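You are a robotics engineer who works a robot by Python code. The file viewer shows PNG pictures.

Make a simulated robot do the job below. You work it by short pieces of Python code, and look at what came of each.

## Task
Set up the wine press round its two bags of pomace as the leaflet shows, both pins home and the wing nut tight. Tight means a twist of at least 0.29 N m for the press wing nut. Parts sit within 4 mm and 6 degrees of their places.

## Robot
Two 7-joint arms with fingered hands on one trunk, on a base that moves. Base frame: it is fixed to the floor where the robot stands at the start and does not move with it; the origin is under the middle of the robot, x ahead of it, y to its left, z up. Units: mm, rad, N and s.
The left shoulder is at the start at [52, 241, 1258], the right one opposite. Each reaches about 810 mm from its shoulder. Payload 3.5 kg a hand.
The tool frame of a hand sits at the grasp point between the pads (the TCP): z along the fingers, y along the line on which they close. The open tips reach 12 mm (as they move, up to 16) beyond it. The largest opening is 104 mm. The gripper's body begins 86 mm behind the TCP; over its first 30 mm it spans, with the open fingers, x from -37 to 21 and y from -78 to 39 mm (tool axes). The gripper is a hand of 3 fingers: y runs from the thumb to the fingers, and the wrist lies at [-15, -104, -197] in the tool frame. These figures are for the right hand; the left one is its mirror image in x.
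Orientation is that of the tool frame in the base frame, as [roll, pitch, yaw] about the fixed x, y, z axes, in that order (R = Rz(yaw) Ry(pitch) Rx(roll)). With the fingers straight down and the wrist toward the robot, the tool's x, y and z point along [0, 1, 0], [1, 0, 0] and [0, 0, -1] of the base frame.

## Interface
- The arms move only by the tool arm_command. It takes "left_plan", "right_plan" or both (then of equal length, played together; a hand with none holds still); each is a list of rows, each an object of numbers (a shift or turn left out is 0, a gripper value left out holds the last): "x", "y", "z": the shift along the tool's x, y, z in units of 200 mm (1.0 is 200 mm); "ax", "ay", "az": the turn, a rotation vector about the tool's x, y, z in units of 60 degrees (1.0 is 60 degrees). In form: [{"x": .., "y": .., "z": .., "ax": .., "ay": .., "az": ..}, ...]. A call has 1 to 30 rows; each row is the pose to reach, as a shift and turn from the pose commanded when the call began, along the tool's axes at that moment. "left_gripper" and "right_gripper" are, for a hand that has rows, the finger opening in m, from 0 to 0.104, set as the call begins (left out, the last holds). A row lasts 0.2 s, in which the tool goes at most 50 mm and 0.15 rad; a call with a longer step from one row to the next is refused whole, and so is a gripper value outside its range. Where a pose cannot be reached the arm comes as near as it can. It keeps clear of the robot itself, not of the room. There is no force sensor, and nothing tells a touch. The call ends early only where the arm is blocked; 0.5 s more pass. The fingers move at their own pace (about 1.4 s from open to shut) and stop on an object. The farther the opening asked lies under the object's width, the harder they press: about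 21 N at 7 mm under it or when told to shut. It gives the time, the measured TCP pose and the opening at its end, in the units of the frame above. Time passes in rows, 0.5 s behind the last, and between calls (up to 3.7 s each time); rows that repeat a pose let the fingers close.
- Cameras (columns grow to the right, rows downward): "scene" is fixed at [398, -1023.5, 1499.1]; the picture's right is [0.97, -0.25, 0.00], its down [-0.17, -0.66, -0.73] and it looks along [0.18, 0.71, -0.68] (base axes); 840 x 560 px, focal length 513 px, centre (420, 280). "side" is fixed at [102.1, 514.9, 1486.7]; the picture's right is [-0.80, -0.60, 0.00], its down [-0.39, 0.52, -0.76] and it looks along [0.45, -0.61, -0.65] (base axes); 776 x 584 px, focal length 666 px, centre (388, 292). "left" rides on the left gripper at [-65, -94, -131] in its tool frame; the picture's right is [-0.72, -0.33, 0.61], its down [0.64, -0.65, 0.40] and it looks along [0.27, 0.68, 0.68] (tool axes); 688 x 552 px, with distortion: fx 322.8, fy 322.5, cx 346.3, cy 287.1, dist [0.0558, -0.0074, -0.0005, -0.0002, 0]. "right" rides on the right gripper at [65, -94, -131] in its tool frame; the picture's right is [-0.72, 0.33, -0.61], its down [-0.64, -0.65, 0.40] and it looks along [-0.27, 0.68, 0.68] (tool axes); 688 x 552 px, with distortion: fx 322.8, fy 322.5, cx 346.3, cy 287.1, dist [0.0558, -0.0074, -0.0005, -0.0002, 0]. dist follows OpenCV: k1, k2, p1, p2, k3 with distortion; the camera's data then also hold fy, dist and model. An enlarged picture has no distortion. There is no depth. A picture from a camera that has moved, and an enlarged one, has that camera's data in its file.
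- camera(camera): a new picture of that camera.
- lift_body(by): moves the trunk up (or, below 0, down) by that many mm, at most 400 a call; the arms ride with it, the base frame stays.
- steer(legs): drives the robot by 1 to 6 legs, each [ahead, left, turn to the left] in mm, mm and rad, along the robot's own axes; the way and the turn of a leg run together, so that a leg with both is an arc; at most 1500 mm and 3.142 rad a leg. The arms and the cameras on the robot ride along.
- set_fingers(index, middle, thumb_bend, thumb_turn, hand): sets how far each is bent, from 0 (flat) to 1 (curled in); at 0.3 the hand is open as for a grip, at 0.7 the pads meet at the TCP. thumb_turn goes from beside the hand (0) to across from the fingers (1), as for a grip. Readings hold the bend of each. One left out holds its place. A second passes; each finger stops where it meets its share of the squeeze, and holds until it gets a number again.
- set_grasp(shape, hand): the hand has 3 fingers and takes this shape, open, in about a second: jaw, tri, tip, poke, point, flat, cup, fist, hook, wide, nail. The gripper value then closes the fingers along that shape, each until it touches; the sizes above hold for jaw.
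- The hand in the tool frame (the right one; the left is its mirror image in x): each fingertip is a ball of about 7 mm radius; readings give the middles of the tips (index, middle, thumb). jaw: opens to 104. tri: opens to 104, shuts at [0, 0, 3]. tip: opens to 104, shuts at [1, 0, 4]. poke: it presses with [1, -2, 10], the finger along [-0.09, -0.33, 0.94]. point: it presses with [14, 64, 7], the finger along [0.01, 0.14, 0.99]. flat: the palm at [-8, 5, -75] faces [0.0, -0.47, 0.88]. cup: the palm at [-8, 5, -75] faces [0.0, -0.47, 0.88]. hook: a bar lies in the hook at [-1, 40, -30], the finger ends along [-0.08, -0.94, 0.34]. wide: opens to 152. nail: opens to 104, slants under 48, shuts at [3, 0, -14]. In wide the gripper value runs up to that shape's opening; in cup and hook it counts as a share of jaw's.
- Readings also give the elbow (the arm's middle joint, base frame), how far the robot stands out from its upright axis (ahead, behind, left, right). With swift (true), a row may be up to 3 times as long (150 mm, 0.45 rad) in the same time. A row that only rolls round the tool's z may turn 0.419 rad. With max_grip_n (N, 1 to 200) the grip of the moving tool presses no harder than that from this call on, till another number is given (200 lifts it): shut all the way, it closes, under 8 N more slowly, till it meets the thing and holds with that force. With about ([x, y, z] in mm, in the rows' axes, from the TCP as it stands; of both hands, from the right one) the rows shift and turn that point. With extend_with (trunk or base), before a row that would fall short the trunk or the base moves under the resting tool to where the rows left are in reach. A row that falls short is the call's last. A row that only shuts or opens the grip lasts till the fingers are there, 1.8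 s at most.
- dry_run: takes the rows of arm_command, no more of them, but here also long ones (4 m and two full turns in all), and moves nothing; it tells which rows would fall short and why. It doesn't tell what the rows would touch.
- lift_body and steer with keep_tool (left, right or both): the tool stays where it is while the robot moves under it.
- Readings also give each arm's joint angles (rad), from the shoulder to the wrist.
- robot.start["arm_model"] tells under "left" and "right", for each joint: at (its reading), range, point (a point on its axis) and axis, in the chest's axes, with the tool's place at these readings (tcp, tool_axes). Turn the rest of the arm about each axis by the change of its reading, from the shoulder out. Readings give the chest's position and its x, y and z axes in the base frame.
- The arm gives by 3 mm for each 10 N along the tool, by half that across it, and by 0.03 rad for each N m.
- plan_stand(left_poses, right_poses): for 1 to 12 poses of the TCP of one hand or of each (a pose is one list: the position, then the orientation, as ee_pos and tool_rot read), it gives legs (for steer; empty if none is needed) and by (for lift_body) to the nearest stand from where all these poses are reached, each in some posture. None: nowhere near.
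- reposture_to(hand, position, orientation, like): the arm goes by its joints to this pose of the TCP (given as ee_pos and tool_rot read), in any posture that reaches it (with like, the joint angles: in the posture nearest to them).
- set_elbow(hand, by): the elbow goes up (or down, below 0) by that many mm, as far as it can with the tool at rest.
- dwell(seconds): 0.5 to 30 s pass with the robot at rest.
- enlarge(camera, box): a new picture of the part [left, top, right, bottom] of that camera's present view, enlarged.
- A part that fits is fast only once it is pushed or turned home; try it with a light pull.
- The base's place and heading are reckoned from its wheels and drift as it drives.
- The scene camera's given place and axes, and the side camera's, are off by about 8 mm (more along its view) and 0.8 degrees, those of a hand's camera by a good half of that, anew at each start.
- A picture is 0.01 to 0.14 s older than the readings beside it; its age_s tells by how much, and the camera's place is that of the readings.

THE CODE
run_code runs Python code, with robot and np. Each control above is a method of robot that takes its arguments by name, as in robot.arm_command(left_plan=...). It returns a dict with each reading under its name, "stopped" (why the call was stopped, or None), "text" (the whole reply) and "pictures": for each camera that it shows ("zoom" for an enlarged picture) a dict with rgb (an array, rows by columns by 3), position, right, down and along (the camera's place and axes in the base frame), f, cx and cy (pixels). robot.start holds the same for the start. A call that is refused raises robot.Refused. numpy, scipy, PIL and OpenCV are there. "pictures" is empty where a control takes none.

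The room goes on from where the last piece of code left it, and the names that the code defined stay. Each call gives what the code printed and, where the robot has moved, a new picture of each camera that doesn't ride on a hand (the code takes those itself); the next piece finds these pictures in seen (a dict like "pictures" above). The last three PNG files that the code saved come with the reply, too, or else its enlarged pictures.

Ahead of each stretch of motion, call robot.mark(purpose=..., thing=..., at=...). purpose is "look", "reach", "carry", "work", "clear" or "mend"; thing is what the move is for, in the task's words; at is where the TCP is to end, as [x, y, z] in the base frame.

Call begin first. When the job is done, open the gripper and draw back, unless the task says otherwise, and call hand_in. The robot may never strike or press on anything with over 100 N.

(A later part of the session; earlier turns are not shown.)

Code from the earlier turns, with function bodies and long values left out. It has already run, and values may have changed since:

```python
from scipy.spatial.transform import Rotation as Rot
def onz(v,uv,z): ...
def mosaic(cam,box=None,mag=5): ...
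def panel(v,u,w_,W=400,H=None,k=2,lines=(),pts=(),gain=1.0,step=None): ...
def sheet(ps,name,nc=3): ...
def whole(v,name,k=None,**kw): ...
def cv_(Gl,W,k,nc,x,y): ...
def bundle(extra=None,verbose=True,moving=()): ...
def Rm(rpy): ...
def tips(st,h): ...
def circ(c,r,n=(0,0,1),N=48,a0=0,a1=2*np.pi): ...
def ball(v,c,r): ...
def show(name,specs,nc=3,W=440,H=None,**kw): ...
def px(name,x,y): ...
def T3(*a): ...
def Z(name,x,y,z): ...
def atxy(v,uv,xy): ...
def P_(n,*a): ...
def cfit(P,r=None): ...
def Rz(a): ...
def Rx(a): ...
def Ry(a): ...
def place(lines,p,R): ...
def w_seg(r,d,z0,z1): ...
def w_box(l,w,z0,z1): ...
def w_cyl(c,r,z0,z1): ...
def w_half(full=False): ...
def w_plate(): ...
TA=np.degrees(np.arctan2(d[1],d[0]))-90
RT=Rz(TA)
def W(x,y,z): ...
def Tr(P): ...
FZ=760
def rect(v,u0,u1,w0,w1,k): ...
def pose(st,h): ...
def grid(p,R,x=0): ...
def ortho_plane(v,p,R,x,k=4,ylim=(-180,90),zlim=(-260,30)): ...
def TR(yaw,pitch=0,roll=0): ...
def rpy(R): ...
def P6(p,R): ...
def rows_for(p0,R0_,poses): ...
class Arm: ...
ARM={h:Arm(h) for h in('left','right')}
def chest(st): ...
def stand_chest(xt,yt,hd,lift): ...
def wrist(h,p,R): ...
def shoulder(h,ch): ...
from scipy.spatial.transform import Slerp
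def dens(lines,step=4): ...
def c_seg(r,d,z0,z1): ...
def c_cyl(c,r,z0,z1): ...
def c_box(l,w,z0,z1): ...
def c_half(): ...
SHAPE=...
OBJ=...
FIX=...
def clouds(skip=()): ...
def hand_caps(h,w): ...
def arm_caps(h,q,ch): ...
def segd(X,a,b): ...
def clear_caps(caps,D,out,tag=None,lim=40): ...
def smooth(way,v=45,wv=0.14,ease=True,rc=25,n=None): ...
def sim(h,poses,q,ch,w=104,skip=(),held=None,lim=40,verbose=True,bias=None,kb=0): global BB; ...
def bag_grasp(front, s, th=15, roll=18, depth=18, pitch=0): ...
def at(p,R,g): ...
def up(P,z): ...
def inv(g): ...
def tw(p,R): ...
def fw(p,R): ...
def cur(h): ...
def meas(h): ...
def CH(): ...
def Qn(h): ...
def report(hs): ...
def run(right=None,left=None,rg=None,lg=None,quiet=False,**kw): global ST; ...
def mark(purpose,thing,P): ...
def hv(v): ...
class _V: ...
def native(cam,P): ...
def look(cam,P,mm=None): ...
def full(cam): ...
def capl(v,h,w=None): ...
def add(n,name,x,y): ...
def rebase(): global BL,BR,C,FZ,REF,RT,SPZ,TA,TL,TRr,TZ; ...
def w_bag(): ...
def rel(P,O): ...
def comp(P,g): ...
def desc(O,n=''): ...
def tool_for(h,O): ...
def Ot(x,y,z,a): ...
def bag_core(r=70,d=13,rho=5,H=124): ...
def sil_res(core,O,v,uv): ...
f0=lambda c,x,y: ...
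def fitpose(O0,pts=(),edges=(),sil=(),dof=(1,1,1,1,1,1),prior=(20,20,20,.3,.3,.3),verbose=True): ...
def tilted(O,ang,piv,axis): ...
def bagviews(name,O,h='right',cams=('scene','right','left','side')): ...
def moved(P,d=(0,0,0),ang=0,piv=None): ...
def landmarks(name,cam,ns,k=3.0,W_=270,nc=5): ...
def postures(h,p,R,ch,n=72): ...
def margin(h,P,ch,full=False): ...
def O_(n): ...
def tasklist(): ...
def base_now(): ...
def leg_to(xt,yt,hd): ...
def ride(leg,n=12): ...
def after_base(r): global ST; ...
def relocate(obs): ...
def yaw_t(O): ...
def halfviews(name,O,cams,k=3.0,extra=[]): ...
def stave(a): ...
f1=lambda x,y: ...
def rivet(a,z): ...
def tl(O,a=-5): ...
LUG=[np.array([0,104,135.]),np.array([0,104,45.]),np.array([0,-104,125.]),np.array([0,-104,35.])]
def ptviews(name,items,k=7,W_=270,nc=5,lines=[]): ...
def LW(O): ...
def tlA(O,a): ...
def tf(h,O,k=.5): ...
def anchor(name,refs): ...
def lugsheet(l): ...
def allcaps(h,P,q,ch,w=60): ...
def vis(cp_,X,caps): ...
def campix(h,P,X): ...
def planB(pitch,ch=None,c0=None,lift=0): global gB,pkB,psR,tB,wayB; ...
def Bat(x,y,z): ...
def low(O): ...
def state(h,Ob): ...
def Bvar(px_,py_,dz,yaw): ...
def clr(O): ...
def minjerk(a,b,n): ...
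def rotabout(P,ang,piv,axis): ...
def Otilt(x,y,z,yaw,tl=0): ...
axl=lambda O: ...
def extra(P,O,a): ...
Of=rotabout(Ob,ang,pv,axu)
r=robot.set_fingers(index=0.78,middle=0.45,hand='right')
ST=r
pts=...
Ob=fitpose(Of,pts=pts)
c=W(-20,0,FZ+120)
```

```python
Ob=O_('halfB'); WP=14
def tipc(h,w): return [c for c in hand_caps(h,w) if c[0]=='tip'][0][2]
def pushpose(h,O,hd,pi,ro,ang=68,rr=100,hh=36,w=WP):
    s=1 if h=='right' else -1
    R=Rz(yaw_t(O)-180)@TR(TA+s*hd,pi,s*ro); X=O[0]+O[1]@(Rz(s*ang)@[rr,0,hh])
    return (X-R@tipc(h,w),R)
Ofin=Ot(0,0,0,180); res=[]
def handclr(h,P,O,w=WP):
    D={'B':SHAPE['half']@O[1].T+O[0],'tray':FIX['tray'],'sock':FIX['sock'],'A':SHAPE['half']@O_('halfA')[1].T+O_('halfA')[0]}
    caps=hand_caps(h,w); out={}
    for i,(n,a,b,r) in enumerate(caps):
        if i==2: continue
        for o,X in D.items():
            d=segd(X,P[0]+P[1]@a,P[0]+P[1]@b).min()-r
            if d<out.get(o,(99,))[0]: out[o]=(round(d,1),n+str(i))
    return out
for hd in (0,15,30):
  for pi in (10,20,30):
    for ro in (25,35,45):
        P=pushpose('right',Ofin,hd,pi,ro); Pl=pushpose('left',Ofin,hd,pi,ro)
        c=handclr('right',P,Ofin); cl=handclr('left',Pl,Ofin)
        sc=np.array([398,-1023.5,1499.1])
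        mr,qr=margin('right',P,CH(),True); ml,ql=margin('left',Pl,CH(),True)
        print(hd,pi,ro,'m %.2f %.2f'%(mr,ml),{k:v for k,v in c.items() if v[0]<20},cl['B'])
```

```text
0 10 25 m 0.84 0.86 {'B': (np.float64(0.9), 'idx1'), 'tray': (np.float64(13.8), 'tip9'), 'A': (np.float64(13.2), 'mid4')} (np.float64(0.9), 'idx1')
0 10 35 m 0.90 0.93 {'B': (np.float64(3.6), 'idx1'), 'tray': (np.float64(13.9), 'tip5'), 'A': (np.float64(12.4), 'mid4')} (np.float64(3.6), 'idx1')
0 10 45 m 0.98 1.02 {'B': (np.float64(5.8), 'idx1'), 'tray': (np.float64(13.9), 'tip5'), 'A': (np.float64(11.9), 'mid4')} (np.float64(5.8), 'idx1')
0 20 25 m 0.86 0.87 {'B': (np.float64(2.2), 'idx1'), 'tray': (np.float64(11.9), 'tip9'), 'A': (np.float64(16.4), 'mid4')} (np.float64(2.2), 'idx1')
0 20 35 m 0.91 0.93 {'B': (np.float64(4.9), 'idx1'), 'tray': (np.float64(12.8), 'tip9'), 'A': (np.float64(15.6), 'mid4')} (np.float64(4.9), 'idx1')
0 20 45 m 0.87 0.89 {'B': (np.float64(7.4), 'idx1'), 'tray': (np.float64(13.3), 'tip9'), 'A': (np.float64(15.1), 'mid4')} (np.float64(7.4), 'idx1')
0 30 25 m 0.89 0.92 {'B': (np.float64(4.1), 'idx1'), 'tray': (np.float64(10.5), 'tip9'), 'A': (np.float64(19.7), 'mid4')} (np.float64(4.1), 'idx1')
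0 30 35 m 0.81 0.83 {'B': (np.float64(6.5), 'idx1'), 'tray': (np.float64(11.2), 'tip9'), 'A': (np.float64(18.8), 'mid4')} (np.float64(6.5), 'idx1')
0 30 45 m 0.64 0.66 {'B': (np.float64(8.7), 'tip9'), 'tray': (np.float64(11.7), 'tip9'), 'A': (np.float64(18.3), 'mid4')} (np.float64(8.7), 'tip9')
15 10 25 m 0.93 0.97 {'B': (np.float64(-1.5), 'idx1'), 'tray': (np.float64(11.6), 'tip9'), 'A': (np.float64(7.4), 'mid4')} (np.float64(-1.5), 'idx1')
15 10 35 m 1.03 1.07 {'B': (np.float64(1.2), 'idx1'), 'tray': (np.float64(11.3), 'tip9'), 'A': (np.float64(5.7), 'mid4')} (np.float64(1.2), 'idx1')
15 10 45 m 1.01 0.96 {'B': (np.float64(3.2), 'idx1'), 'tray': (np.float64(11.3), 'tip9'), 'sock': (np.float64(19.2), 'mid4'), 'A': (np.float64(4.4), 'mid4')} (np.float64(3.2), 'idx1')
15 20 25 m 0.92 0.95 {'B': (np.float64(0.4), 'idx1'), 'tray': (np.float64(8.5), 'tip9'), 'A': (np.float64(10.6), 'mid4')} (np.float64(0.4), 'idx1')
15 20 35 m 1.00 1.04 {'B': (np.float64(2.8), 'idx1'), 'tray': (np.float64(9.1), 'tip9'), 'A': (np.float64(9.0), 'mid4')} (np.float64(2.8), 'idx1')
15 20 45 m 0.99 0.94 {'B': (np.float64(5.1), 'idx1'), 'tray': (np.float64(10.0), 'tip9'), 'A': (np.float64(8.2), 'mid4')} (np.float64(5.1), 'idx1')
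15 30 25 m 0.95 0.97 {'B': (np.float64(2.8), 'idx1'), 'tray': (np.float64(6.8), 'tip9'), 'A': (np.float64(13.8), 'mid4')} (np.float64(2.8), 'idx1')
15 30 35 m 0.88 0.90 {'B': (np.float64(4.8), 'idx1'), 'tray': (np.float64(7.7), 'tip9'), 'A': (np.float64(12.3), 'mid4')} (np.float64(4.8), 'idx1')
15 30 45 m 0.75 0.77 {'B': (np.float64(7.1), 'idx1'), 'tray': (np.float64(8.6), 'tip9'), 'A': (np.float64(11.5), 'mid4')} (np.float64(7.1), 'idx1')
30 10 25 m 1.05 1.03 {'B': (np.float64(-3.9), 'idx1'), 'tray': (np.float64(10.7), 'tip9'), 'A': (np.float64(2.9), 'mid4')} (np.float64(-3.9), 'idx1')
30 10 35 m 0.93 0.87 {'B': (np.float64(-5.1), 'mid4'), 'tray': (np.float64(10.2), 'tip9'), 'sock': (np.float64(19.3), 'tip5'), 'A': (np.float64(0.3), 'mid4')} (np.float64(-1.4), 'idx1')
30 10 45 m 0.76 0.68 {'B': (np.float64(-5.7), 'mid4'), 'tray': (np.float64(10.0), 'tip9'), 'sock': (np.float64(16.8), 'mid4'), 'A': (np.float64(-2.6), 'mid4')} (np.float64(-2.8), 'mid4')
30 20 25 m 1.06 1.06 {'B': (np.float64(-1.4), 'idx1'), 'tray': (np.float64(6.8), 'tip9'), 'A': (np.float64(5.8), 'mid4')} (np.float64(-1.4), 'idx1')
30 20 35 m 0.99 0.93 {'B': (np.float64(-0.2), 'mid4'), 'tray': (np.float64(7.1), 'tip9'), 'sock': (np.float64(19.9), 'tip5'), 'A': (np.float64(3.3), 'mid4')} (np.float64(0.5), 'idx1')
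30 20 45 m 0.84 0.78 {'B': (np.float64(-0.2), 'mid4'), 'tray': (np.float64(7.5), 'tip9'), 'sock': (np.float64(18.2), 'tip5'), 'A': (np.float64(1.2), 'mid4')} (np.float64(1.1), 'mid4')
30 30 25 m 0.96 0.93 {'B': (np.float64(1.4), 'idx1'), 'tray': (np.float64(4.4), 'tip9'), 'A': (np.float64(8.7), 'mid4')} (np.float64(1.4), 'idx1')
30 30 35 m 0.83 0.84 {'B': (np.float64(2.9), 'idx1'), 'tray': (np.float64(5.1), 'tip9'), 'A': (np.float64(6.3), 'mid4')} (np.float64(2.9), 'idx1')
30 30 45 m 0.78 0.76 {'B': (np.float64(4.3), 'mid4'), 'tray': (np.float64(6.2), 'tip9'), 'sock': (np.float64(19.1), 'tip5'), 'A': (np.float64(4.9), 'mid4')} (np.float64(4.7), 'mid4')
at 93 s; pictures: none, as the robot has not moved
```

```python
ORI=(3,22,35)
def PP(h,O,rr=100,ang=70): return pushpose(h,O,*ORI,ang=ang,rr=rr)
P0=cur('right'); L0=cur('left')
Pr=PP('right',Ob,108); Pl=PP('left',Ob,108); print(Tr(Pr[0]),Tr(Pl[0]))
sl=Slerp([0,1],Rot.from_matrix([P0[1],Pr[1]]))
Pa=(P0[0]+RT@[-5,0,24],P0[1]); Pb=(W(-150,-45,935),sl(.25).as_matrix())
ps1=smooth([P0,Pa,Pb],v=20,wv=.1,rc=8)
q1,_=sim('right',ps1,Qn('right'),CH(),60)
Pc=(W(-105,-135,860),sl(.85).as_matrix())
ps2=smooth([Pb,Pc,Pr],v=35,wv=.1,rc=30)
q2,_=sim('right',ps2,q1,CH(),WP)
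sll=Slerp([0,1],Rot.from_matrix([L0[1],Pl[1]]))
pl2=smooth([L0,(W(-80,125,850),sll(.85).as_matrix()),Pl],v=35,wv=.1,rc=30,n=len(ps2))
ql,_=sim('left',pl2,Qn('left'),CH(),WP)
Pf=PP('right',Ofin); Lf=PP('left',Ofin)
qf,_=sim('right',minjerk(Pr,Pf,5),q2,CH(),WP,skip=('halfB',)); qlf,_=sim('left',minjerk(Pl,Lf,5),ql,CH(),WP,skip=('halfB',))
caps=allcaps('right',Pf,qf,CH(),WP)+allcaps('left',Lf,qlf,CH(),WP)
for nm,X in [('RU',W(0,-104,FZ+135)),('RL',W(0,-104,FZ+45)),('LU',W(0,104,FZ+135)),('LL',W(0,104,FZ+45))]:
    h='right' if nm[0]=='R' else 'left'; cp_,uv,dz=campix(h,Pf if h=='right' else Lf,X)
    print(nm,'scene %.0f side %.0f'%(vis(np.array([398,-1023.5,1499.1]),X,caps),vis(np.array([102.1,514.9,1486.7]),X,caps)),'hand',uv.round(),round(dz),round(vis(cp_,X,caps)))
```

```text
[ -87.49 -115.45  792.88] [-63.61  97.41 792.88]
right rows 6 ikerr 0.0 q_end [ 1.15  0.47 -1.97  2.27 -0.32 -1.7   1.98] margin [1.78 0.68 0.59 0.24 2.55 0.29 1.02] elbow_end(tray) [-244. -362. 1111.] maxdq 0.06
    [(6.9, 'tip-halfB', 0), (19.0, 'idx-halfB', 0), (24.0, 'mid-halfB', 0)]
right rows 8 ikerr 0.0 q_end [ 0.94  0.66 -1.97  1.72 -0.66 -1.05  2.75] margin [1.82 0.93 0.56 0.26 2.2  0.38 0.25] elbow_end(tray) [-298. -412. 1081.] maxdq 0.14
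    [(9.2, 'tip-tray', 7), (9.8, 'tip-halfB', 7), (11.1, 'idx-halfB', 1), (17.8, 'mid-halfB', 1), (23.3, 'mid-tray', 7), (30.5, 'thb-tray', 7), (31.4, 'idx-tray', 7), (37.3, 'thb-halfB', 7)]
left rows 8 ikerr 0.0 q_end [ 0.17  0.46 -0.63  1.57  0.24 -0.24  0.89] margin [1.31 0.86 1.73 0.35 2.25 1.54 2.11] elbow_end(tray) [-452.  348.  983.] maxdq 0.14
    [(7.3, 'tip-tray', 7), (9.8, 'tip-halfB', 7), (13.0, 'idx-halfB', 7), (18.3, 'thb-tray', 7), (18.8, 'mid-halfB', 7), (21.0, 'mid-tray', 7), (21.5, 'mid-halfA', 7), (23.7, 'tip-halfA', 7), (25.3, 'tip-bag1', 7)]
right rows 5 ikerr 0.1 q_end [ 1.01  0.61 -1.97  1.58 -0.68 -0.85  2.79] margin [1.95 1.01 0.59 0.81 2.18 0.97 0.21] elbow_end(tray) [-280. -400. 1090.] maxdq 0.06
    [(5.1, 'tip-tray', 1), (12.5, 'mid-halfA', 4), (13.8, 'tip-halfA', 4), (18.1, 'thb-tray', 4), (18.5, 'idx-halfA', 4), (19.5, 'mid-tray', 2), (22.5, 'tip-sock', 4), (22.9, 'tip-bag1', 4), (26.9, 'idx-bag1', 4)]
left rows 5 ikerr 0.0 q_end [ 0.12  0.33 -0.49  1.56  0.12 -0.3   0.89] margin [1.27 0.73 1.95 0.95 2.64 1.71 2.11] elbow_end(tray) [-463.  312.  968.] maxdq 0.04
    [(7.7, 'tip-tray', 0), (12.1, 'mid-halfA', 4), (13.4, 'idx-halfA', 4), (13.4, 'tip-halfA', 4), (18.1, 'thb-tray', 1), (20.6, 'mid-tray', 4), (22.5, 'tip-bag1', 4), (22.5, 'tip-sock', 4), (26.1, 'idx-bag1', 3)]
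RU scene 53 side 54 hand [  45. -147.] 166 33
RL scene 2 side 18 hand [15.  5.] 207 -7
LU scene 54 side 54 hand [ -47. -151.] 166 33
LL scene 18 side 4 hand [-16.   2.] 208 -7
at 93 s; pictures: none, as the robot has not moved
```

```python
mark('clear','front half of the basket',Pb)
run(right=ps1)
mark('reach','front half of the basket',Pr)
run(right=ps2,left=pl2,rg=WP,lg=WP)
halfviews('a',Ob,['side','scene','left','right'],k=2.6)
```

```text
t=94.7 right at [ 411.47 -227.98  935.4 ] tray [-150.26  -45.21  935.4 ] err [-0.2  -0.27  0.4 ] rot [-0.19 -0.36  0.11] w 12.9 bend [0.72, 0.45, 0.56, 1.0]
   tips [[6.8, 1.1, 2.4], [-10.8, 38.9, 3.3], [-0.3, -26.7, 3.0]] q [ 1.16  0.46 -1.98  2.27 -0.31 -1.71  1.98] elbow(tray) [-242. -361. 1115.]
chest moved [-0.8 -2.6  1.9]
t=96.6 right at [ 488.93 -283.38  791.9 ] tray [ -87.11 -116.5   791.9 ] err [ 0.6  -0.94 -0.98] rot [-0.31 -0.18  0.14] w 14.5 bend [0.64, 0.64, 0.65, 1.0]
   tips [[6.3, 13.9, 4.8], [-11.0, 15.1, 4.7], [-0.1, -16.0, 2.2]] q [ 0.91  0.66 -1.93  1.71 -0.67 -1.03  2.72] elbow(tray) [-302. -413. 1075.]
t=96.6 left at [464.28 -69.72 792.3 ] tray [-63.48  97.28 792.3 ] err [ 0.16 -0.1  -0.58] rot [ 0.   -0.17 -0.35] w 13.5 bend [0.65, 0.65, 0.65, 1.0]
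   tips [[-5.0, 14.0, 3.9], [10.3, 13.7, 4.0], [-0.3, -14.9, 3.1]] q [ 0.18  0.47 -0.63  1.56  0.27 -0.23  0.86] elbow(tray) [-451.  348.  983.]
at 97 s; pictures: scene, side, a.png
```

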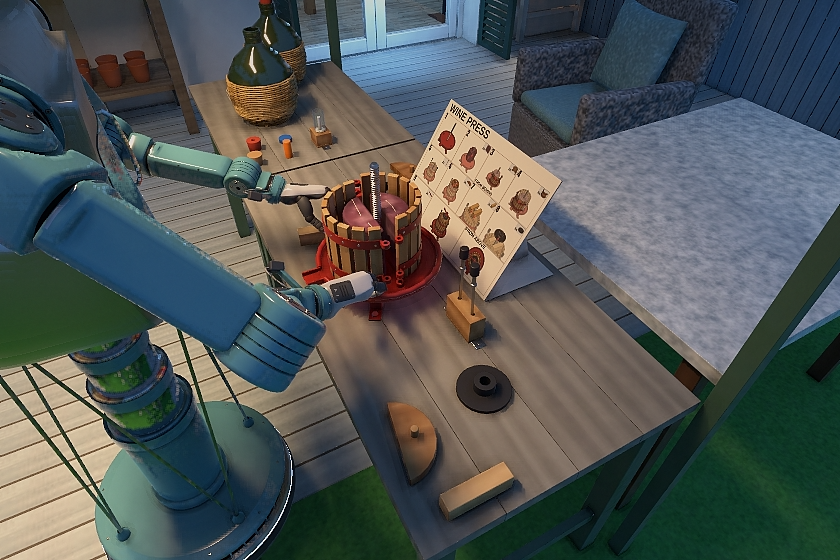

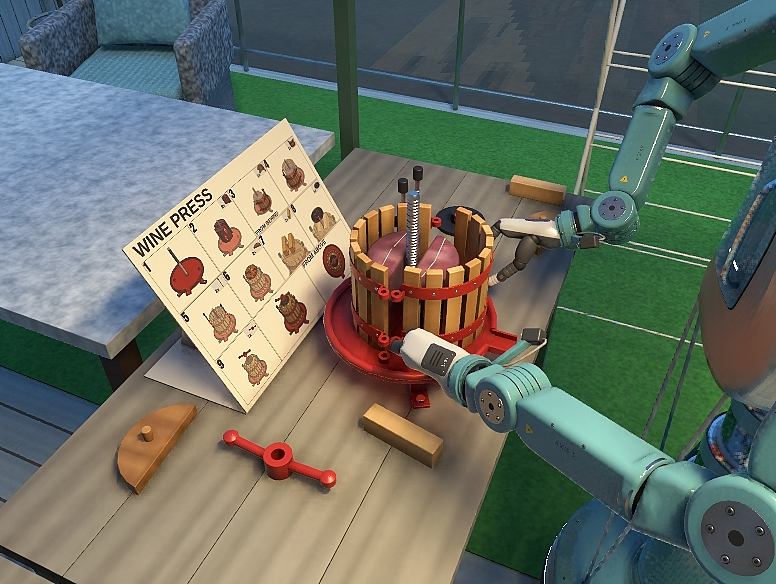

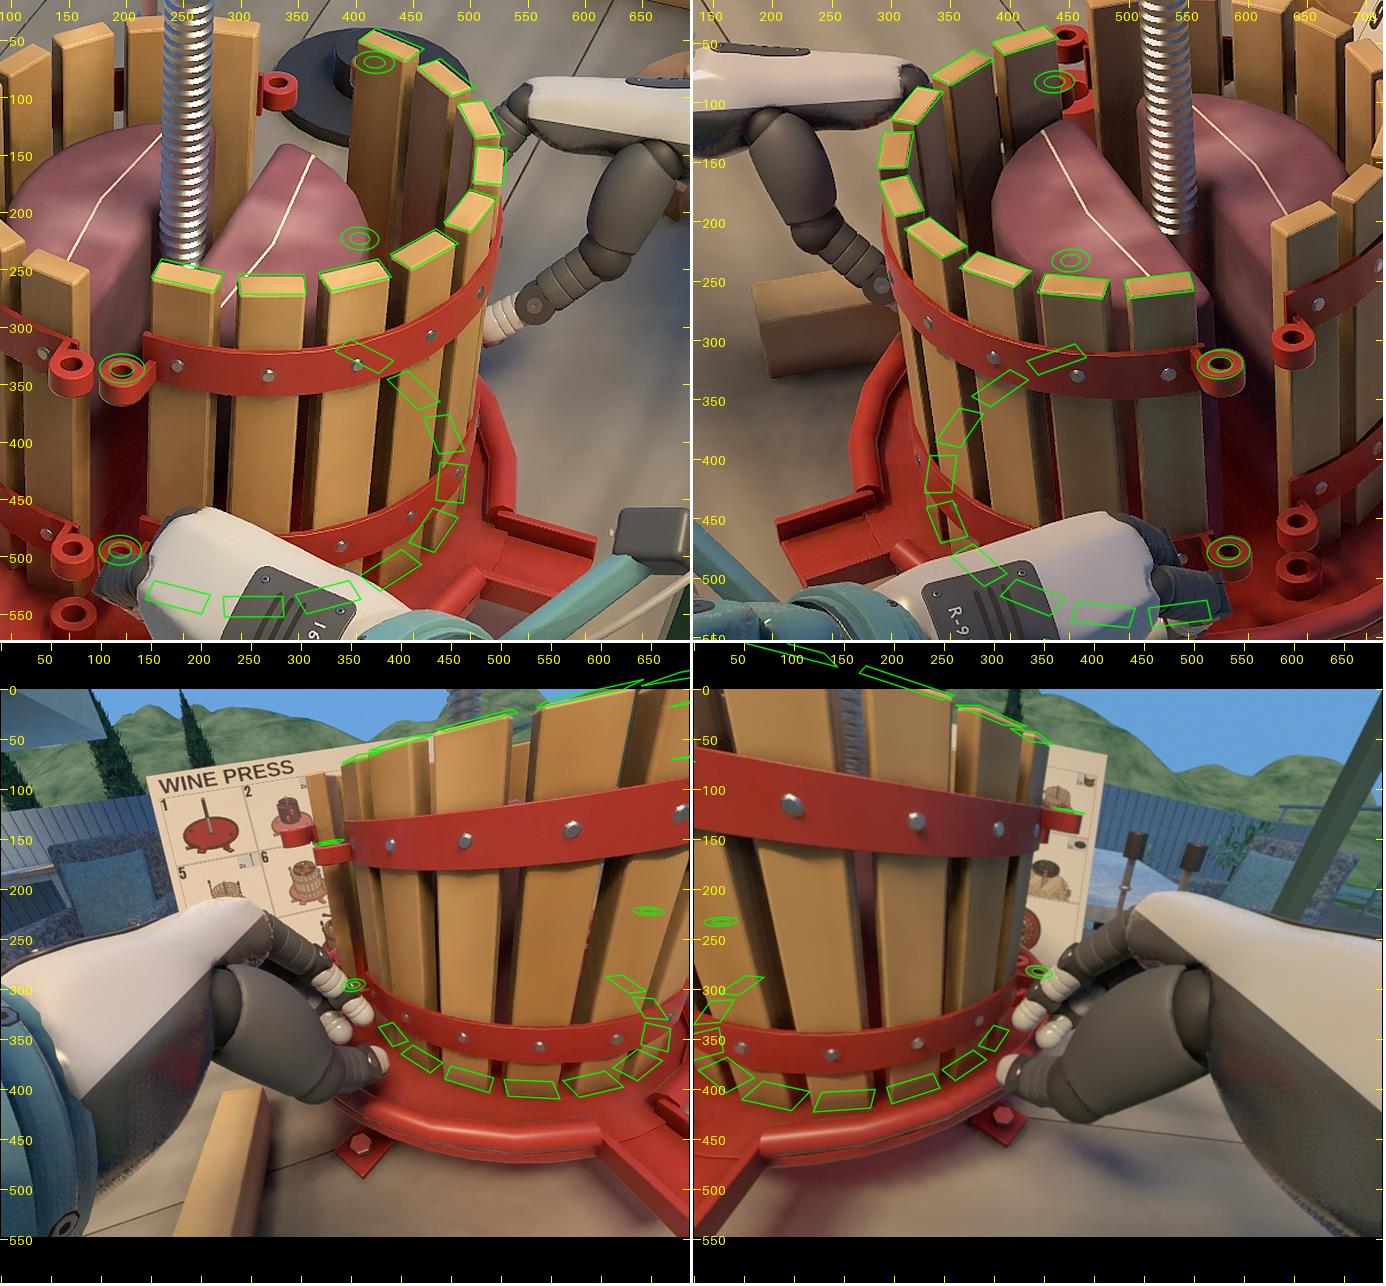

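```python
pts=[(rivet(a,z),*px('a',x,y)) for a,z,x,y in [(-80,125,177,366),(-60,125,268,376),(-40,125,357,365),(-20,125,430,336),(0,125,481,292),(-40,35,341,546),(-20,35,411,516),(80,125,1168,374),(60,125,1077,375),(40,125,993,357),(20,125,928,323)]]+[(LUG[2],*px('a',121,371)),(LUG[3],*px('a',120,551)),(LUG[0],*px('a',1220,364)),(LUG[1],*px('a',1229,551))]
Ob=fitpose(O_('halfB'),pts=pts,dof=(1,1,0,0,0,1)); OBJ['halfB']=(OBJ['halfB'][0],*Ob)
for h in ARM:
    t=Ob[1].T@(tw(tips(ST,h)[0],np.eye(3))[0]-Ob[0]); print(h,t,np.hypot(*t[:2]),np.degrees(np.arctan2(t[1],t[0])),tipc(h,WP))
way=[Ob,Ot(-21,-8,0,176.5),Ot(-15,-1,0,180),Ot(-8,0,0,180)]
Os=smooth(way,v=4,wv=.025,rc=3); print(len(Os))
for O in Os: print(Tr(O[0])[:2].round(1),round(yaw_t(O),1),{k:round(v,1) for k,v in clr(O).items() if v<20})
```

```text
fit res [ 0.2 -0.4  0.  -0.4 -0.  -0.3  0.4 -0.4 -0.2 -0.1  0.1 -0.   0.1 -0.  -0.2 -0.1 -0.4  0.  -0.3 -0.1 -0.1 -0.5  0.1 -0.4 -0.2  0.2  0.3 -0.7  0.1 -0.6] sd [0.09 0.13 0.  ] [0.   0.   0.07]
 tray pos [-23.87 -13.85 760.45] above floor 0.0 yaw 173.91 up axis (deg, tray x,y) [0. 0.]
left [  36.98 -102.23   36.1 ] 108.70869248027329 -70.11477134187538 [-6.  14.   5.5]
right [ 37.56 103.3   35.69] 109.92178725106521 70.01790715421524 [ 6.  14.   5.5]
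8
[-23.1 -12.2] 174.6 {'bag1': np.float64(0.9), 'halfA': np.float64(1.6), 'tray': np.float64(9.7), 'sock': np.float64(16.2)}
[-21.6  -9.3] 175.9 {'bag1': np.float64(2.9), 'halfA': np.float64(0.9), 'tray': np.float64(12.4), 'sock': np.float64(16.2)}
[-19.7  -6.5] 177.3 {'bag1': np.float64(5.6), 'halfA': np.float64(0.9), 'tray': np.float64(15.3), 'sock': np.float64(16.2)}
[-17.4  -3.8] 178.6 {'bag1': np.float64(8.1), 'halfA': np.float64(1.0), 'tray': np.float64(18.1), 'sock': np.float64(16.2)}
[-14.9  -1.6] 179.7 {'bag1': np.float64(10.0), 'halfA': np.float64(1.2), 'sock': np.float64(13.9)}
[-11.6  -0.5] 180.0 {'bag1': np.float64(10.7), 'halfA': np.float64(0.5), 'sock': np.float64(11.0)}
[-9.1 -0.2] 180.0 {'bag1': np.float64(10.6), 'halfA': np.float64(0.7), 'sock': np.float64(9.1)}
[-8. -0.] 180.0 {'bag1': np.float64(10.5), 'halfA': np.float64(0.7), 'sock': np.float64(8.4)}
at 97 s; pictures: none, as the robot has not moved
```

```python
RR={'right':96.6,'left':97.3}
pl={h:[PP(h,Ob,102),PP(h,Ob,RR[h]+.5)]+[PP(h,O,RR[h]) for O in Os] for h in ARM}
mark('work','front half of the basket',pl['right'][-1])
run(right=pl['right'],left=pl['left'])
O=Os[-1]
halfviews('a',O,['side','scene','left','right'],k=2.6)
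```

```text
t=99.0 right at [ 513.4  -256.65  792.1 ] tray [-57.29 -95.89 792.1 ] err [-1.56  0.15 -0.78] rot [-0.15 -0.07 -0.06] w 14.5 bend [0.65, 0.64, 0.65, 1.0]
   tips [[6.3, 13.9, 4.8], [-11.0, 15.1, 4.7], [-0.1, -16.0, 2.2]] q [ 0.92  0.63 -1.85  1.6  -0.69 -0.83  2.69] elbow(tray) [-294. -407. 1076.]
t=99.0 left at [471.49 -67.14 791.8 ] tray [-55.88  98.19 791.8 ] err [-0.09  1.16 -1.08] rot [ 0.05 -0.02 -0.15] w 13.5 bend [0.64, 0.65, 0.65, 1.0]
   tips [[-5.0, 14.0, 3.9], [10.3, 13.7, 4.0], [-0.3, -14.9, 3.1]] q [ 0.09  0.32 -0.48  1.57  0.14 -0.3   0.85] elbow(tray) [-470.  310.  966.]
chest moved [-0.7  1.5 -2.4]
at 99 s; pictures: scene, side, a.png
```

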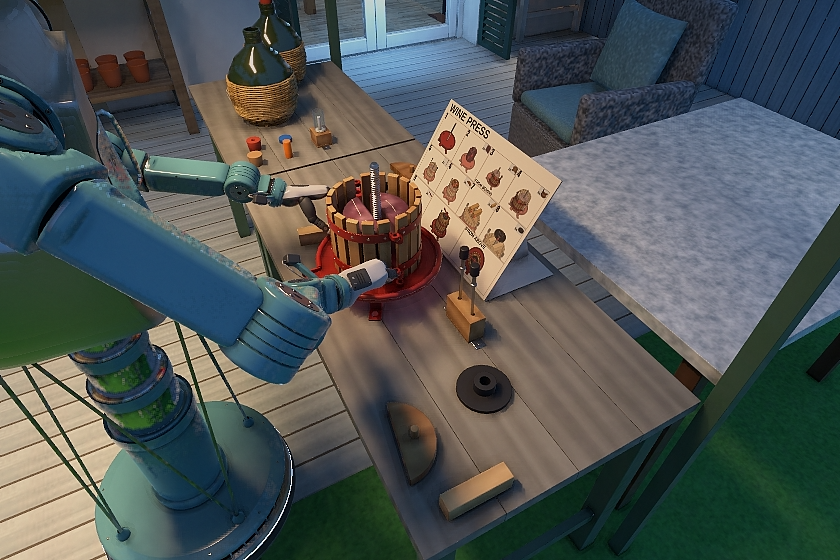

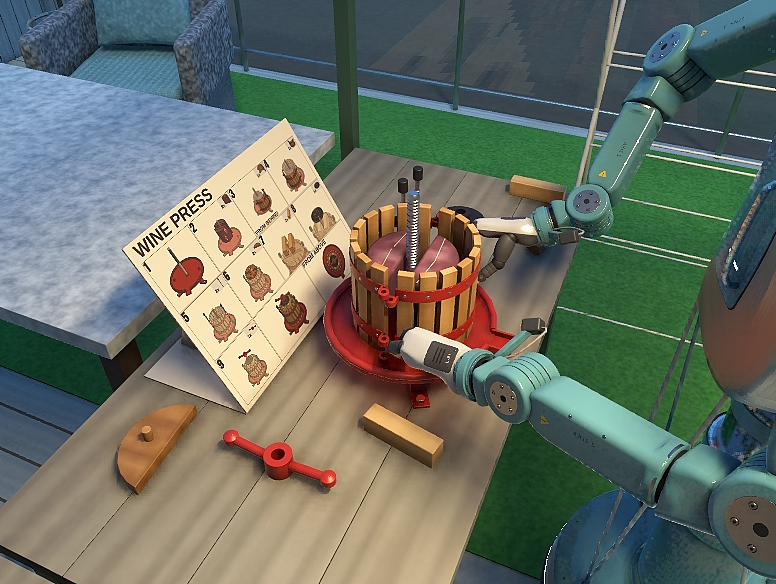

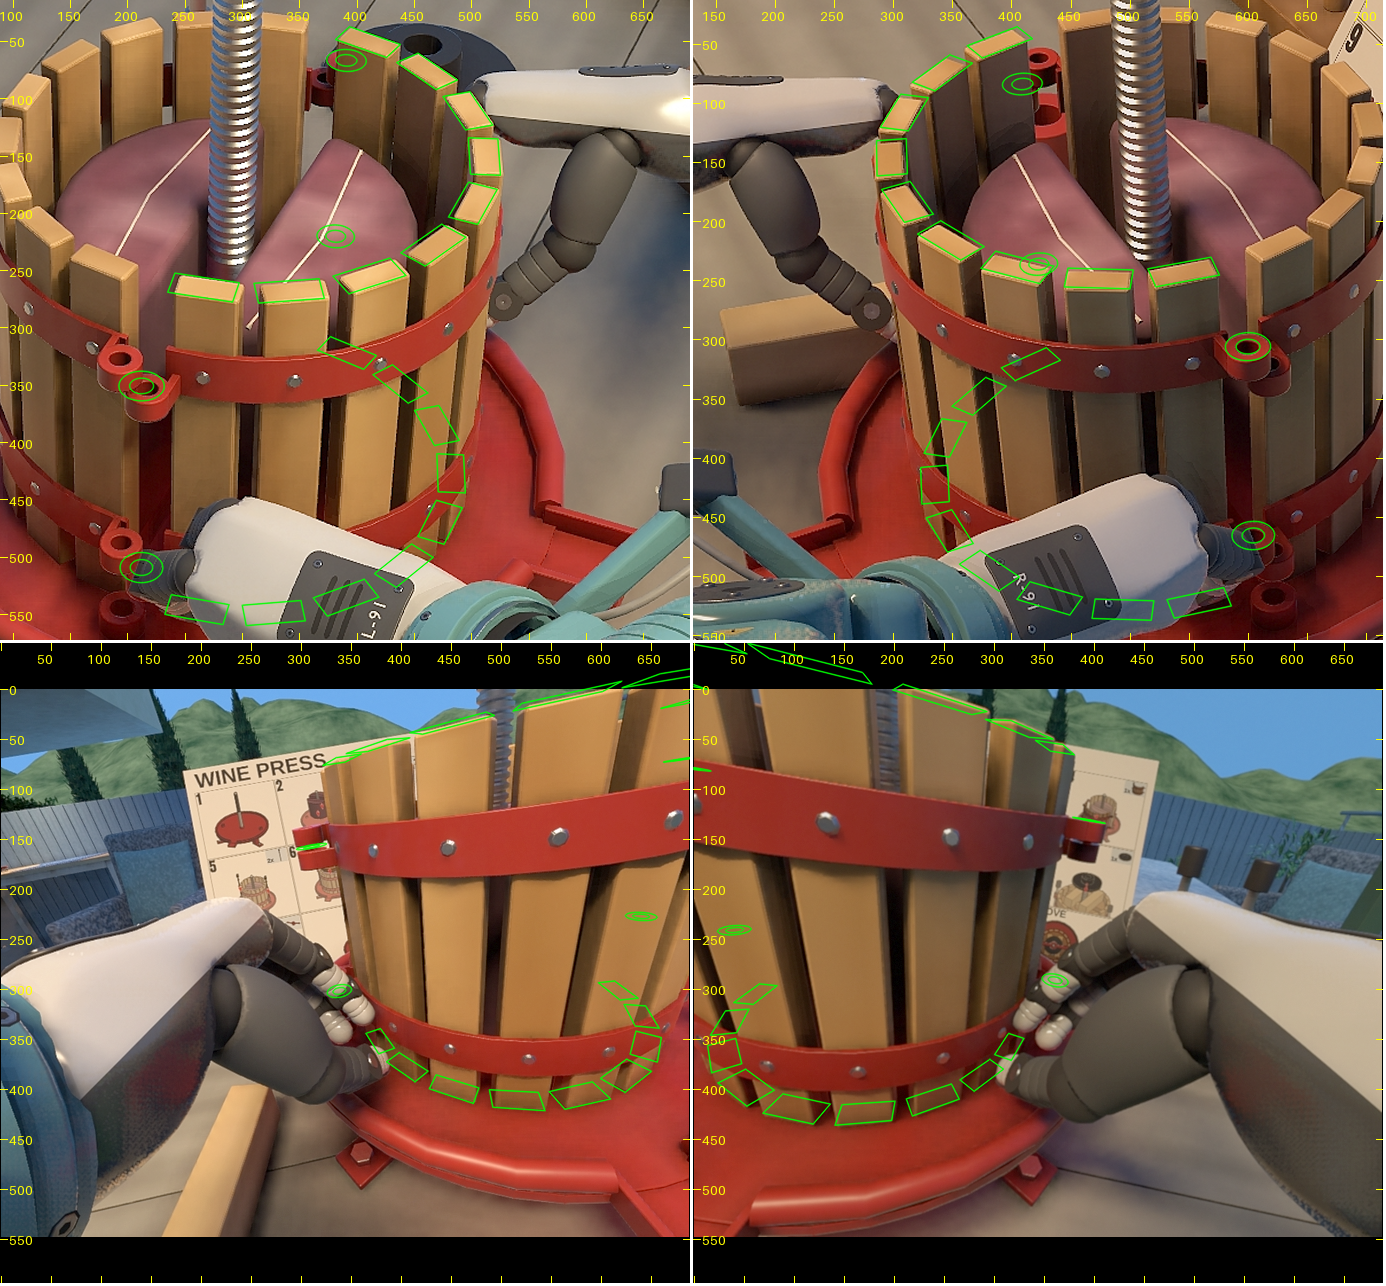

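```python
LA=LW(O_('halfA'))
def lugz(O,name='b'):
    l=LW(O); cR=W(-3,-104,FZ+130); cL=W(-3,104,FZ+128)
    ln=place(w_half(),*O)[-8:]+place(w_half(),*O_('halfA'))[-8:]
    show(name,[(look('scene',cR),cR,10),(look('side',cL),cL,10),(look('right',cR),cR,10),(look('left',cL),cL,10)],nc=2,W=600,H=440,gain=1.6,lines=ln)
lugz(O)
pts=[(rivet(a,z),*px('a',x,y)) for a,z,x,y in [(-80,125,203,378),(-60,125,295,381),(-40,125,381,363),(-20,125,448,328),(80,125,1192,363),(60,125,1102,371),(40,125,1014,359),(20,125,942,330)]]+[(LUG[0],*px('a',1247,347))]
Ob=fitpose(O,pts=pts,dof=(1,1,0,0,0,1)); print([Tr(l).round(1) for l in LW(Ob)],[Tr(l).round(1) for l in LA])
```

```text
fit res [ 0.1 -0.2 -0.  -0.2 -0.1  0.   0.2  0.   0.1 -0.  -0.2 -0.1 -0.1 -0.  -0.1 -0.2  0.2 -0.1] sd [0.11 0.16 0.  ] [0.   0.   0.09]
 tray pos [ -9.3   -0.31 760.45] above floor -0.0 yaw -179.38 up axis (deg, tray x,y) [0. 0.]
[array([  -8.2, -104.3,  895.4]), array([  -8.2, -104.3,  805.4]), array([-10.4, 103.7, 885.4]), array([-10.4, 103.7, 795.4])] [array([ -0.1, 103.7, 894.9]), array([  0.1, 103.7, 804.9]), array([   0. , -104.3,  885.1]), array([   0.2, -104.4,  795.1])]
at 99 s; pictures: b.png
```

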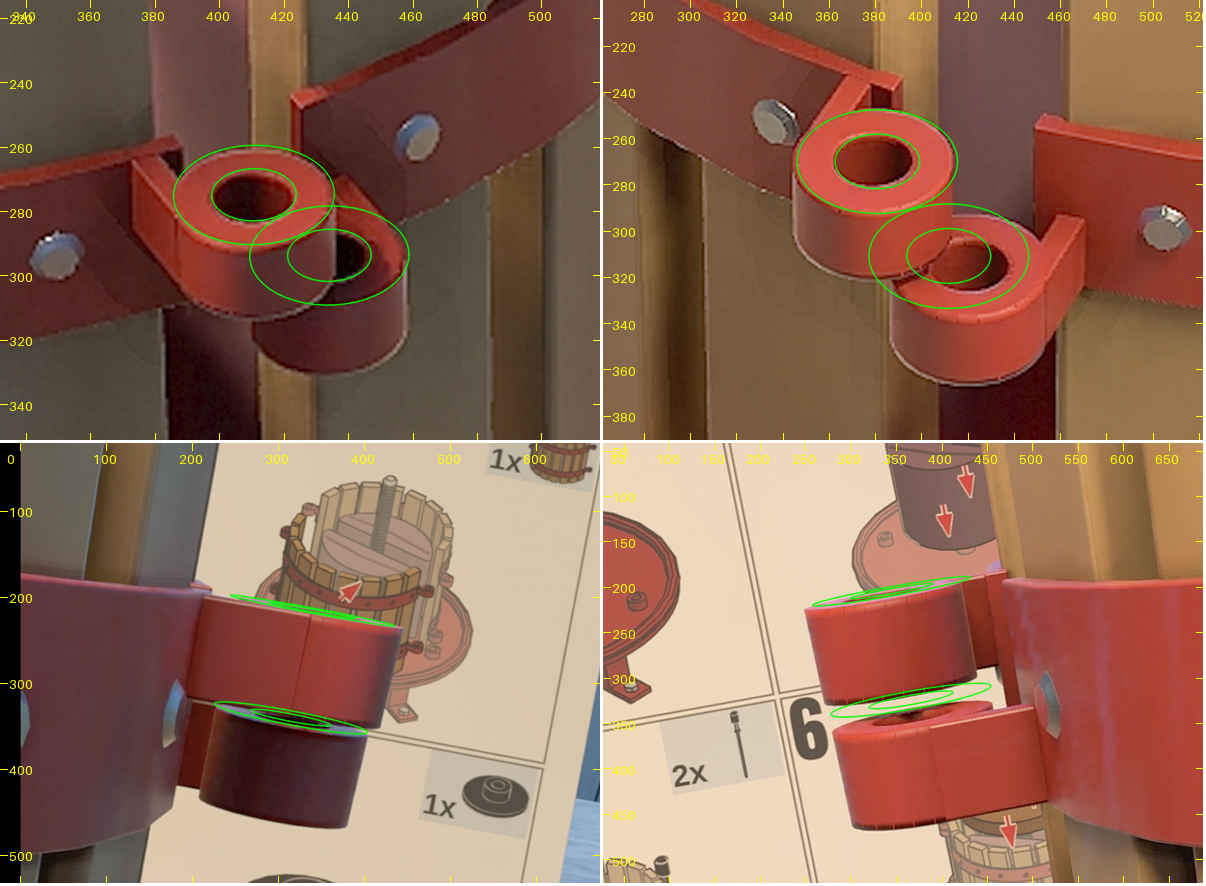

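```python
Og=Ot(-0.1,-0.35,0,180)
pl={h:minjerk(cur(h),comp(Og,rel(Ob,cur(h))),4) for h in ARM}
mark('work','front half of the basket',pl['right'][-1])
run(right=pl['right'],left=pl['left'])
lugz(Og)
```

```text
t=100.3 right at [ 522.7  -256.17  792.4 ] tray [-48.12 -97.5  792.4 ] err [-0.11 -1.65 -0.48] rot [-0.14 -0.12  0.18] w 14.9 bend [0.65, 0.64, 0.64, 1.0]
   tips [[6.3, 13.9, 4.8], [-11.0, 15.1, 4.7], [-0.1, -16.0, 2.2]] q [ 0.88  0.62 -1.78  1.57 -0.69 -0.79  2.65] elbow(tray) [-303. -406. 1068.]
t=100.3 left at [482.29 -64.37 793.7 ] tray [-44.72  98.48 793.7 ] err [0.82 1.2  0.82] rot [-0.   -0.03 -0.05] w 13.4 bend [0.64, 0.65, 0.65, 1.0]
   tips [[-5.0, 14.0, 3.9], [10.3, 13.7, 4.0], [-0.3, -14.9, 3.1]] q [ 0.14  0.33 -0.5   1.53  0.17 -0.29  0.85] elbow(tray) [-459.  313.  970.]
at 100 s; pictures: scene, side, b.png
```

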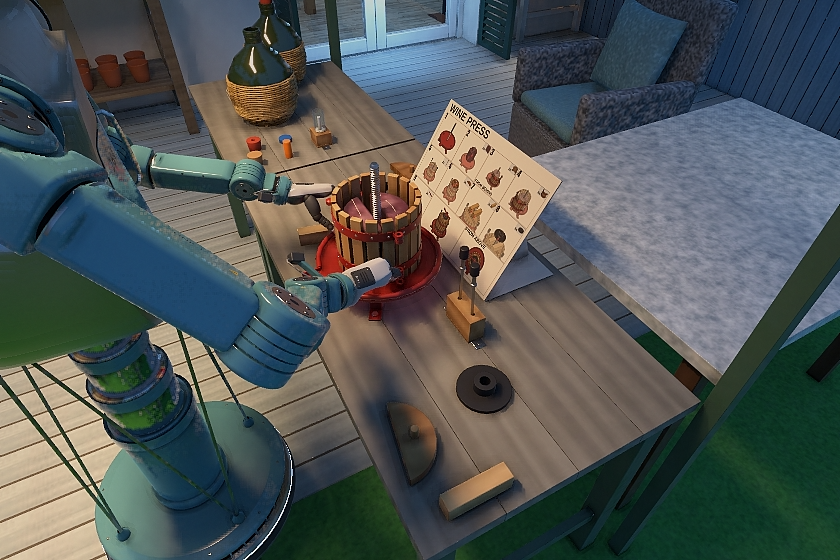

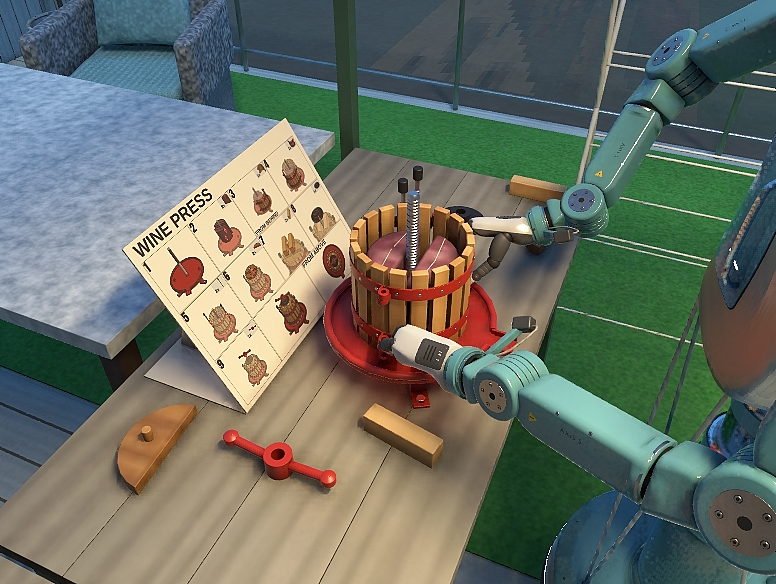

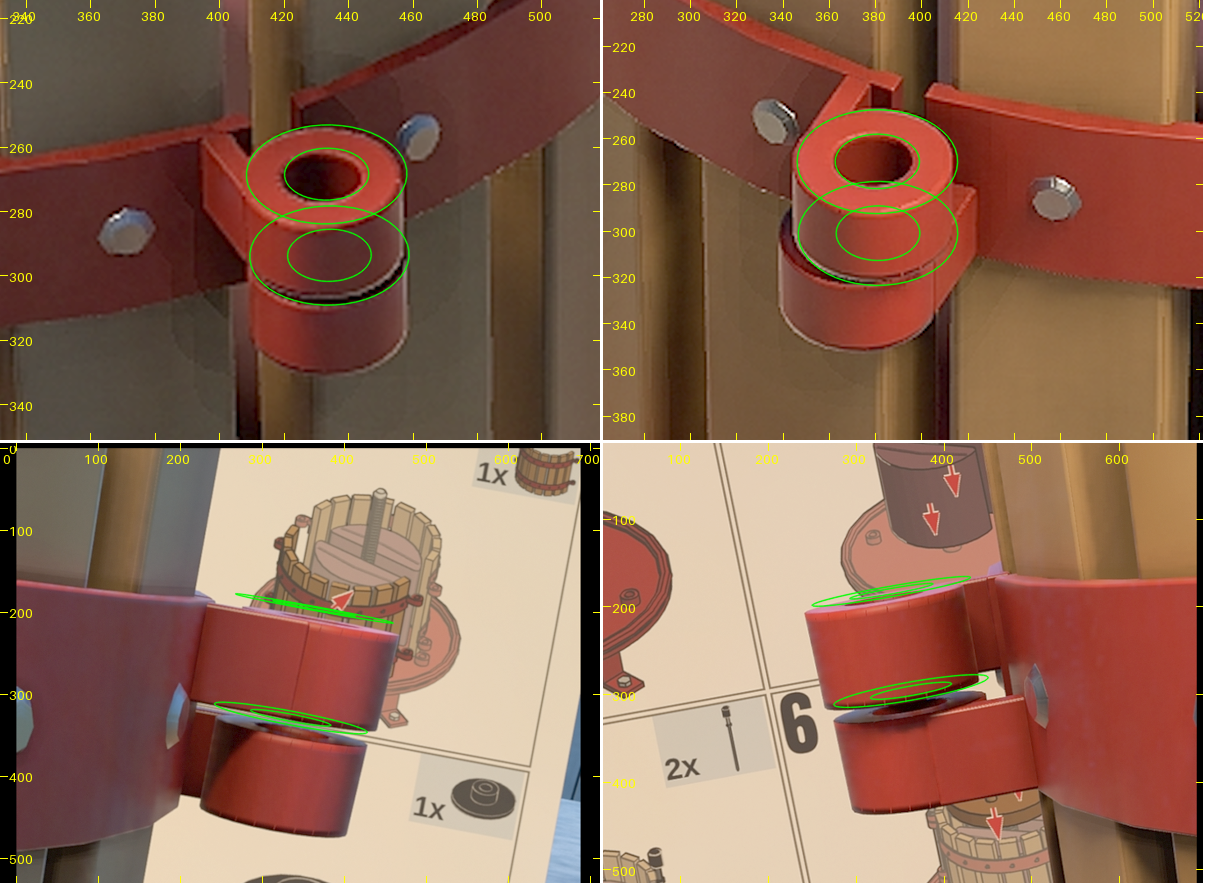

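```python
rv=[Og[0]+Og[1]@rivet(a,z) for a in range(-80,81,20) for z in (35,125)]
def rvv(cam,a,z): 
    P=Og[0]+Og[1]@rivet(a,z); return (cam,P)
ptviews('a',[rvv('side',-80,125),rvv('side',-60,125),rvv('side',-40,125),rvv('side',-20,125),rvv('side',-20,35),rvv('side',-40,35),('side',LA[1]),rvv('scene',80,125),rvv('scene',60,125),rvv('scene',40,125),rvv('scene',20,125),rvv('scene',20,35),rvv('left',-60,125),rvv('left',-20,125),rvv('left',-60,35),rvv('left',-20,35),rvv('right',60,125),rvv('right',20,125),rvv('right',60,35),rvv('right',20,35)],k=8,W_=220,nc=6)
```

```text
at 100 s; pictures: a.png
```

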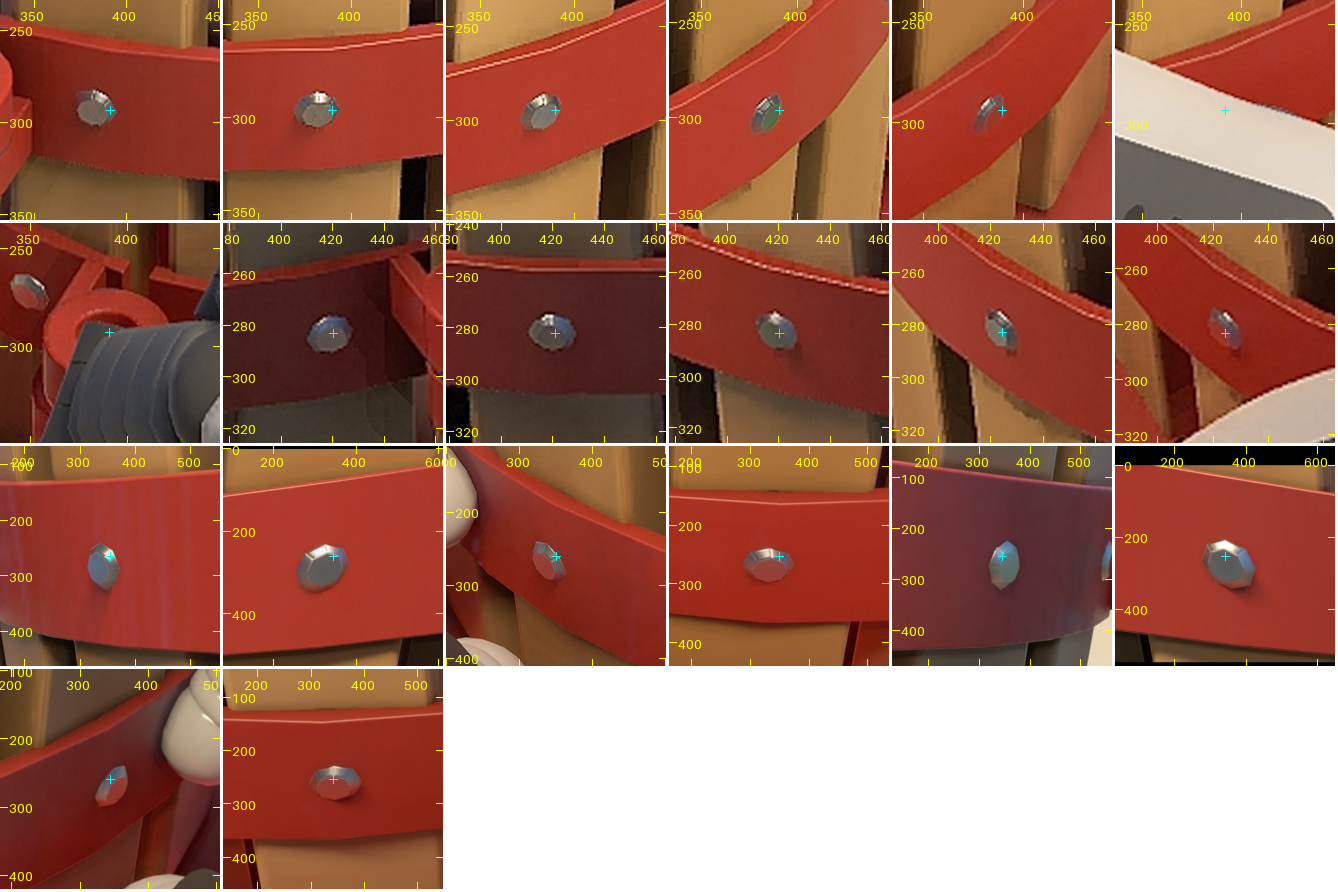

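```python
Pl=moved(cur('left'),(-1.2,0.1,-0.3))
mark('work','front half of the basket',Pl)
run(left=[Pl,Pl])
lugz(Og)
```

```text
t=101.0 left at [481.09 -65.36 793.4 ] tray [-46.12  97.78 793.4 ] err [0.81 0.37 0.82] rot [-0.12 -0.05 -0.1 ] w 13.4 bend [0.64, 0.65, 0.65, 1.0]
   tips [[-5.0, 14.0, 3.9], [10.3, 13.7, 4.0], [-0.3, -14.9, 3.1]] q [ 0.13  0.33 -0.5   1.53  0.16 -0.29  0.85] elbow(tray) [-459.  312.  969.]
at 101 s; pictures: scene, side, b.png
```

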